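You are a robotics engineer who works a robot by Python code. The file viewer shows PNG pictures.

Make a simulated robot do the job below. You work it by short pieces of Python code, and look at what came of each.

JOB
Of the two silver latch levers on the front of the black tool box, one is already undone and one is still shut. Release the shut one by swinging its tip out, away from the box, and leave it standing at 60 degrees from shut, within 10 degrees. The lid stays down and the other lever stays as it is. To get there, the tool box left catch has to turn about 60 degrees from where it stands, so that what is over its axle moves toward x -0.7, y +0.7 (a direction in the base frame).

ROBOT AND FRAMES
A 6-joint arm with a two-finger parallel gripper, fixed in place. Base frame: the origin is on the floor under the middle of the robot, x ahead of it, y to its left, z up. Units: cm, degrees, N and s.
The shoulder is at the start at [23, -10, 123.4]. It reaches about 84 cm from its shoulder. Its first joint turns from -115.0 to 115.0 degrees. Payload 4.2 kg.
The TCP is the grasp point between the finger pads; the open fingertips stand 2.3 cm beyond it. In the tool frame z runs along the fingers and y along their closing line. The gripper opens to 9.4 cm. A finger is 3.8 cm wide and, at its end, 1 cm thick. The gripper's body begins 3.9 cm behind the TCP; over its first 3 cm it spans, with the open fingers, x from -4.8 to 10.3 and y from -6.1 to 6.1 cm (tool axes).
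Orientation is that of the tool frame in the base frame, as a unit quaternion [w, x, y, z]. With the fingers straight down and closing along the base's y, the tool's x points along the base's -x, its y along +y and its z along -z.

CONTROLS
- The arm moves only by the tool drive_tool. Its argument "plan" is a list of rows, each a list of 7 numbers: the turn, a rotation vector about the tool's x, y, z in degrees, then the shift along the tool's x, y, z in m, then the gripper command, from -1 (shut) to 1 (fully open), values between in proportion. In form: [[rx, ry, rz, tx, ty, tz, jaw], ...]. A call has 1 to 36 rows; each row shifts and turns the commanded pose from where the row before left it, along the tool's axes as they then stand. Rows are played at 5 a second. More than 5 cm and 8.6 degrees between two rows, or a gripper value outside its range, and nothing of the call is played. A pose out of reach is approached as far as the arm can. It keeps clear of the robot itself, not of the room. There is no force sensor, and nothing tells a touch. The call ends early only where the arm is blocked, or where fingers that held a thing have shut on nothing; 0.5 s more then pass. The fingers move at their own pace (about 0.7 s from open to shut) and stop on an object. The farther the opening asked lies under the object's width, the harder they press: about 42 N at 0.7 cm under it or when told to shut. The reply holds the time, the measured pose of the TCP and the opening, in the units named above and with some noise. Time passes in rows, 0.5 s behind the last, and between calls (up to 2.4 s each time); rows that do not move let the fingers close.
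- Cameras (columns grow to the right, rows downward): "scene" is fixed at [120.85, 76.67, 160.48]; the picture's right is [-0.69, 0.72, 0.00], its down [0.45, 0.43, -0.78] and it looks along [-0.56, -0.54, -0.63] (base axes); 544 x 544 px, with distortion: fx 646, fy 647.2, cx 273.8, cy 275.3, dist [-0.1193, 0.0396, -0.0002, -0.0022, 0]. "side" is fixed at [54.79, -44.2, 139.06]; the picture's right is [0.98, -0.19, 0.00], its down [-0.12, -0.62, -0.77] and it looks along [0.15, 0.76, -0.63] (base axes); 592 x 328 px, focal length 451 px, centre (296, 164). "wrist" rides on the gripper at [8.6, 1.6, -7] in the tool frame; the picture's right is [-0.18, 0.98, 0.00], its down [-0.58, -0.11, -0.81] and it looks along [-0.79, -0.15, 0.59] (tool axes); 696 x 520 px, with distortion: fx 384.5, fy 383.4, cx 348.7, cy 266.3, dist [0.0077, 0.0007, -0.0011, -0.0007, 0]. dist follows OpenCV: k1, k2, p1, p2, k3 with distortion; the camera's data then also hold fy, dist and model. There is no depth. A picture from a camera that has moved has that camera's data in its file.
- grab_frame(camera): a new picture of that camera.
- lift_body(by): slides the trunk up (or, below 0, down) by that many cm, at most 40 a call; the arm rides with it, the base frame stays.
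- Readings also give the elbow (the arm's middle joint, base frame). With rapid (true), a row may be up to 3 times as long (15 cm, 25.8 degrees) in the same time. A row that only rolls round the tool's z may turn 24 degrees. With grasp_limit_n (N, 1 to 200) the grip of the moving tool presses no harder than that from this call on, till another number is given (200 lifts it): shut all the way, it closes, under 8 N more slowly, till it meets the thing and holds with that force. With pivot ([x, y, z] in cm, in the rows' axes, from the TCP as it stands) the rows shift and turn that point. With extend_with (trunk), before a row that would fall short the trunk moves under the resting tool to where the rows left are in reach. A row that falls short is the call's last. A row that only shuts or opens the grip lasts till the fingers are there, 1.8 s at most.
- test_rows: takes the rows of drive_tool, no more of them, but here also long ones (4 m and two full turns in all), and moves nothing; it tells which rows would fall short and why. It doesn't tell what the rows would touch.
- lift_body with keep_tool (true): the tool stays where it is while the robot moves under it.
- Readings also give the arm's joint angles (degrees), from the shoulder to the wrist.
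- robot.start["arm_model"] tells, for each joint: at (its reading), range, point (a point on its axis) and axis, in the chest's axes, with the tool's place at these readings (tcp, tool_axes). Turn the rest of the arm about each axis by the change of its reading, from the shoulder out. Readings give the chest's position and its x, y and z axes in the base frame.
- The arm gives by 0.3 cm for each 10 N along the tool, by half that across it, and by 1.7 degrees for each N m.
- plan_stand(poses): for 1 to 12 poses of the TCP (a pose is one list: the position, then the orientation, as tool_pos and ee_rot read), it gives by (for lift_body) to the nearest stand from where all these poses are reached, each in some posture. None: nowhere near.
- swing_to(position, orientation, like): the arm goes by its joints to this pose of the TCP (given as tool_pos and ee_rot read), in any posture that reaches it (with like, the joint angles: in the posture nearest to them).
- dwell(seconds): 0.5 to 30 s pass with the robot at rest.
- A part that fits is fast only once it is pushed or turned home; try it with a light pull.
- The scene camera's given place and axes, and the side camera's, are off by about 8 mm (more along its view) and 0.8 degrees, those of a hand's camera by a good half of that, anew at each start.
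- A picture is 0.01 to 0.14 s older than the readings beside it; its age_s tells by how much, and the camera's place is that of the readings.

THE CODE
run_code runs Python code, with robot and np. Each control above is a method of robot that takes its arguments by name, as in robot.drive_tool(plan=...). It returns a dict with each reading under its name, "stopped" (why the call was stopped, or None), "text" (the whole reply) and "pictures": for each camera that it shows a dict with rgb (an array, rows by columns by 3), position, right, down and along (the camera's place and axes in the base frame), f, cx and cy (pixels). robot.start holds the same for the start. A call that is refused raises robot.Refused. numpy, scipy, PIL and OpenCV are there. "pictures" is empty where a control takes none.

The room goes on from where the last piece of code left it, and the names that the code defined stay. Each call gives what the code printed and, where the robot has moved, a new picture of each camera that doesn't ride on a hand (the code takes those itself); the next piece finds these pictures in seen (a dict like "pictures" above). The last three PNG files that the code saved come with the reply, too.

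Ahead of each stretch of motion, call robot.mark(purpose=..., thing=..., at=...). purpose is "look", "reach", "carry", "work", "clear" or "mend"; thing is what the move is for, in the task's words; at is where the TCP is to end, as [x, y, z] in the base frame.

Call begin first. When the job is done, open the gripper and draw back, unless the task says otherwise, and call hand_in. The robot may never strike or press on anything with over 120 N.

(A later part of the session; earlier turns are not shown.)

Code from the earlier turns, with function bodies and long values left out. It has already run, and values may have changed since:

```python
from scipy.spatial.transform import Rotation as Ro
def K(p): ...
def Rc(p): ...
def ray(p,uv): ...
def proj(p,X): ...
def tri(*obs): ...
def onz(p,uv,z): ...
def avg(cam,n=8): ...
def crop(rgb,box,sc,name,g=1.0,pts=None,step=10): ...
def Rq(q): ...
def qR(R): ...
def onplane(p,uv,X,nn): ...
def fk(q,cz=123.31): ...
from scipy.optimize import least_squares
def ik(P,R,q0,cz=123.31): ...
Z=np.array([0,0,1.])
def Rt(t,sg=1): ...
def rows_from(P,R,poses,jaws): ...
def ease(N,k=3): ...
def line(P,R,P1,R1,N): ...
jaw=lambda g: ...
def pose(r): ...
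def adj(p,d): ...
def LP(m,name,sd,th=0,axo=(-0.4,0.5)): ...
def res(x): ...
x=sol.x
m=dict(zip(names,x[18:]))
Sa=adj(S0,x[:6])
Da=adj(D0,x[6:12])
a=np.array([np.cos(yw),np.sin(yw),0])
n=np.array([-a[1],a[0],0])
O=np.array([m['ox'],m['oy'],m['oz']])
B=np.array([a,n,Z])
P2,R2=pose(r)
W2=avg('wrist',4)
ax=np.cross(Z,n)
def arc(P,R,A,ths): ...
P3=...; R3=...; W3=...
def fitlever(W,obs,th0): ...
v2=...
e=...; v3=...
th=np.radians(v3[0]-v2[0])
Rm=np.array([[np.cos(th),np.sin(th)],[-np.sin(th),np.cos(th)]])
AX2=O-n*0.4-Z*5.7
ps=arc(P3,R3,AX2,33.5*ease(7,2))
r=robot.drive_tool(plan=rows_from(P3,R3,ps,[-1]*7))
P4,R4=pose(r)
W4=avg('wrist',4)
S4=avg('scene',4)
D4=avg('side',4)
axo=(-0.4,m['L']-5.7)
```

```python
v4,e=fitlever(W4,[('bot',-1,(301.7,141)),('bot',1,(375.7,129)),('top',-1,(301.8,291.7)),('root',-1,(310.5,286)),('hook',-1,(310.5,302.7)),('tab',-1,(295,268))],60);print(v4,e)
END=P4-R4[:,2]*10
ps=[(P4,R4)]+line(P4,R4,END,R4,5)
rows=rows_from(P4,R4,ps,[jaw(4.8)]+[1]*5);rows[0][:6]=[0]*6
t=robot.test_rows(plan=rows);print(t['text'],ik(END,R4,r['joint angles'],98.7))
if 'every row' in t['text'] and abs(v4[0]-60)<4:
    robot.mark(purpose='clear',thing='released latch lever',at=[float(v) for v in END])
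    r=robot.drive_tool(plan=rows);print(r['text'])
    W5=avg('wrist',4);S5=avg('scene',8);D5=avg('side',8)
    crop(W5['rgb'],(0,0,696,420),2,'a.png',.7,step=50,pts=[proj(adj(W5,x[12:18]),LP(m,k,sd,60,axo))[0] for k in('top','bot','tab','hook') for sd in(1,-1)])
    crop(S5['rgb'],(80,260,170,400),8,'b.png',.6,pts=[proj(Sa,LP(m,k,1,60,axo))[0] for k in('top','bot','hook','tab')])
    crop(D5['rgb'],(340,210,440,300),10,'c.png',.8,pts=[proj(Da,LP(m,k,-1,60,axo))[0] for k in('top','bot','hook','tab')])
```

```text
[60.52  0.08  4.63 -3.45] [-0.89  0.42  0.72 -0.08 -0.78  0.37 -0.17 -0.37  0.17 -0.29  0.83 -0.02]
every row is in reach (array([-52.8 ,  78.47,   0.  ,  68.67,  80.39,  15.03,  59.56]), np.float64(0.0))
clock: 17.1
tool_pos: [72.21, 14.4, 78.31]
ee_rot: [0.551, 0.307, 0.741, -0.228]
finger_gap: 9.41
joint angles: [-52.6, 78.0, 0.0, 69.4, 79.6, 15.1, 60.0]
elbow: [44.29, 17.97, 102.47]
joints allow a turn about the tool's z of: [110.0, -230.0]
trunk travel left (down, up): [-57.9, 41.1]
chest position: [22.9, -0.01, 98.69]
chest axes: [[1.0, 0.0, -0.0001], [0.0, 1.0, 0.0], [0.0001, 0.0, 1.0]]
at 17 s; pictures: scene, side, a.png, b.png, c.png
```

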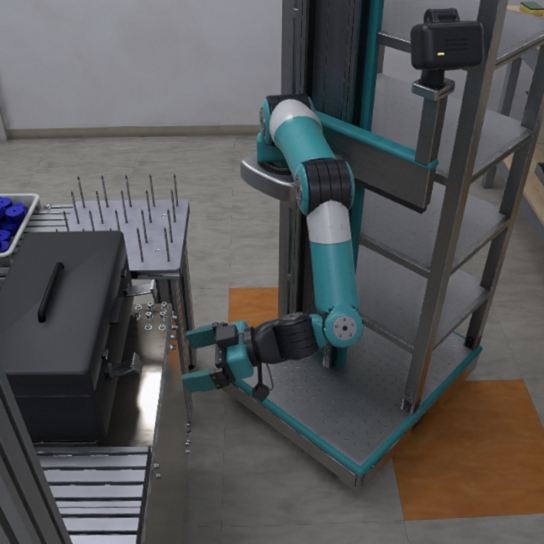

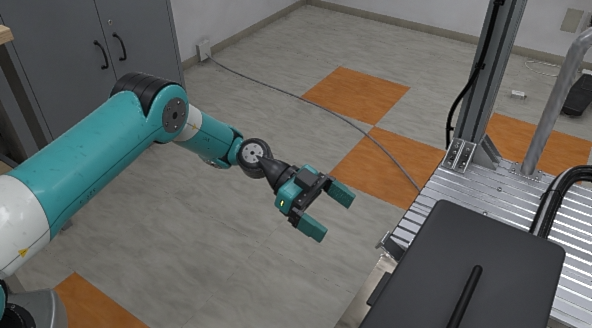

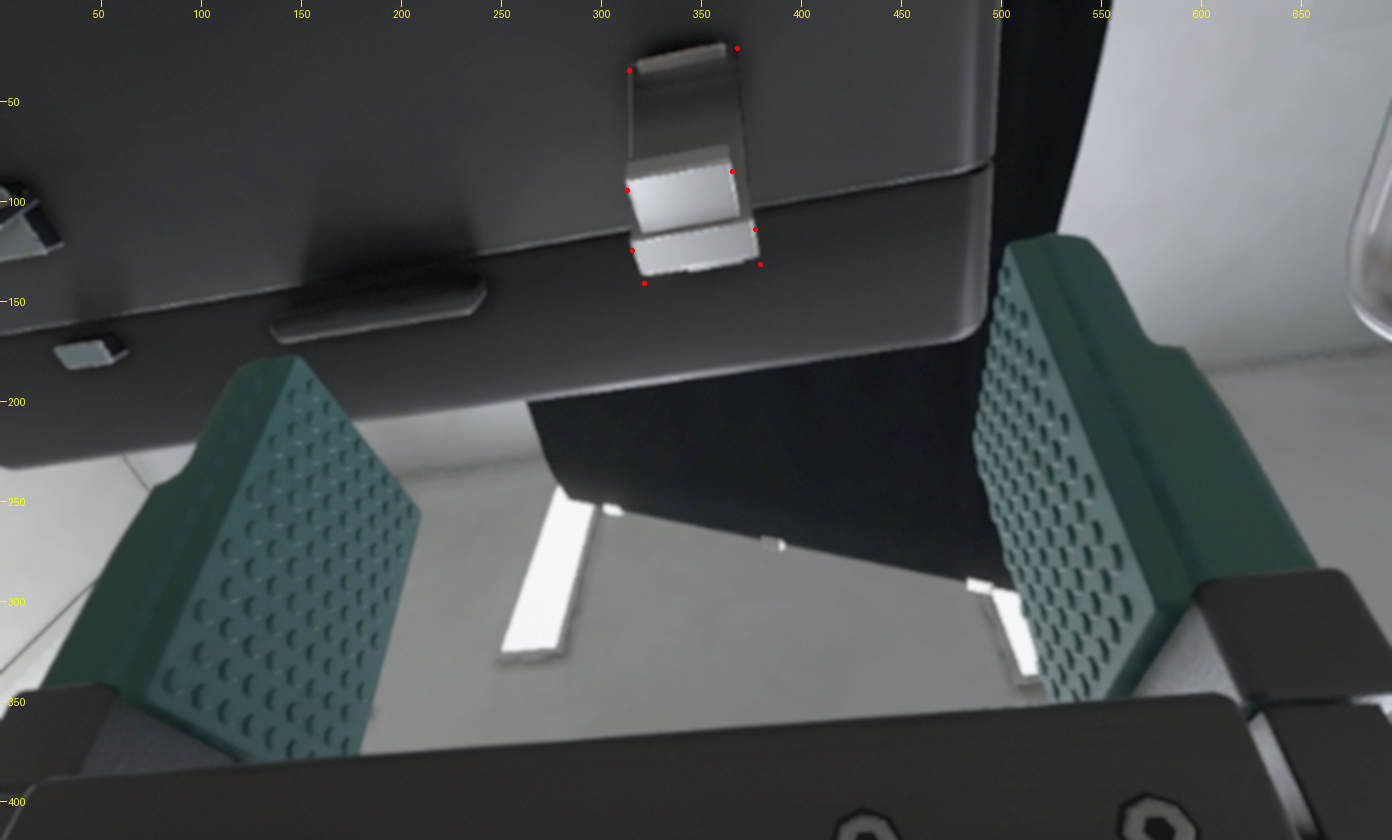

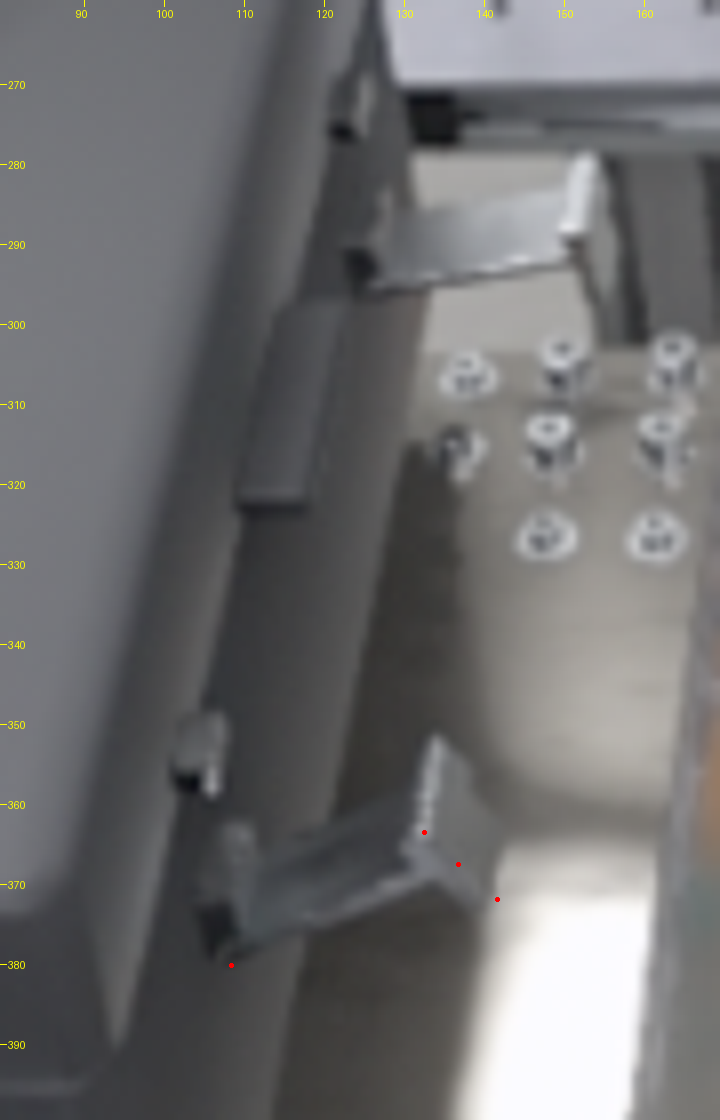

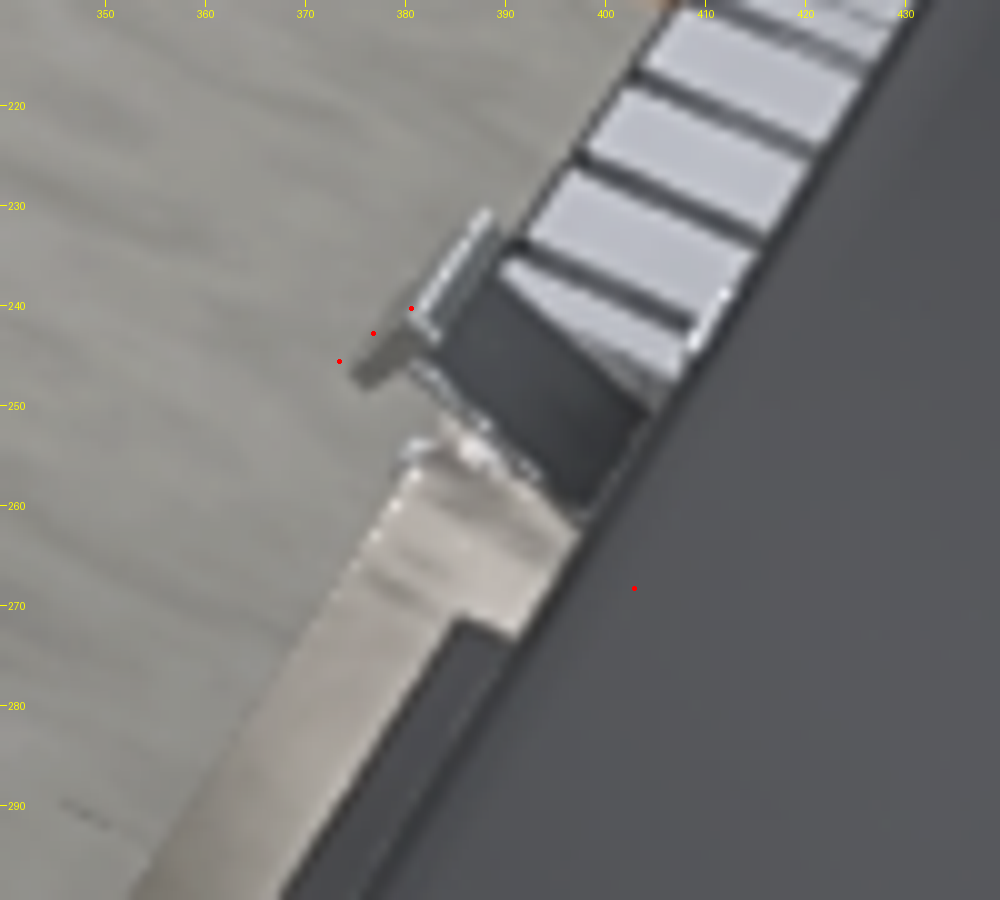

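```python
d=B@(onplane(Sa,(132,368.5),O+a*1.5,a)-onplane(Sa,(110,377.7),O+a*1.5,a));print('scene',np.degrees(np.arctan2(d[1],d[2])))
d=B@(onplane(Da,(380.3,246.8),O-a*1.5,a)-onplane(Da,(397.3,262.5),O-a*1.5,a));print('side',np.degrees(np.arctan2(d[1],d[2])))
print('wrist',fitlever(W5,[('bot',-1,(313.5,30.5)),('tab',-1,(312,89.5)),('tab',1,(365,79.5)),('top',-1,(314.5,119.5)),('top',1,(376.5,109)),('hook',-1,(320,137.5)),('hook',1,(379,128))],60))
```

```text
scene 61.37709892837621
side 62.47483757025381
wrist (array([60.54,  0.01,  4.85, -3.45]), array([-0.38,  0.18, -0.08, -0.27, -0.23,  0.02, -0.19,  0.52,  0.11,
        0.34,  0.46, -0.31,  0.33, -0.48]))
at 17 s; pictures: none, as the robot has not moved
```

Request:
hand_in()

```text
Handed in.
```

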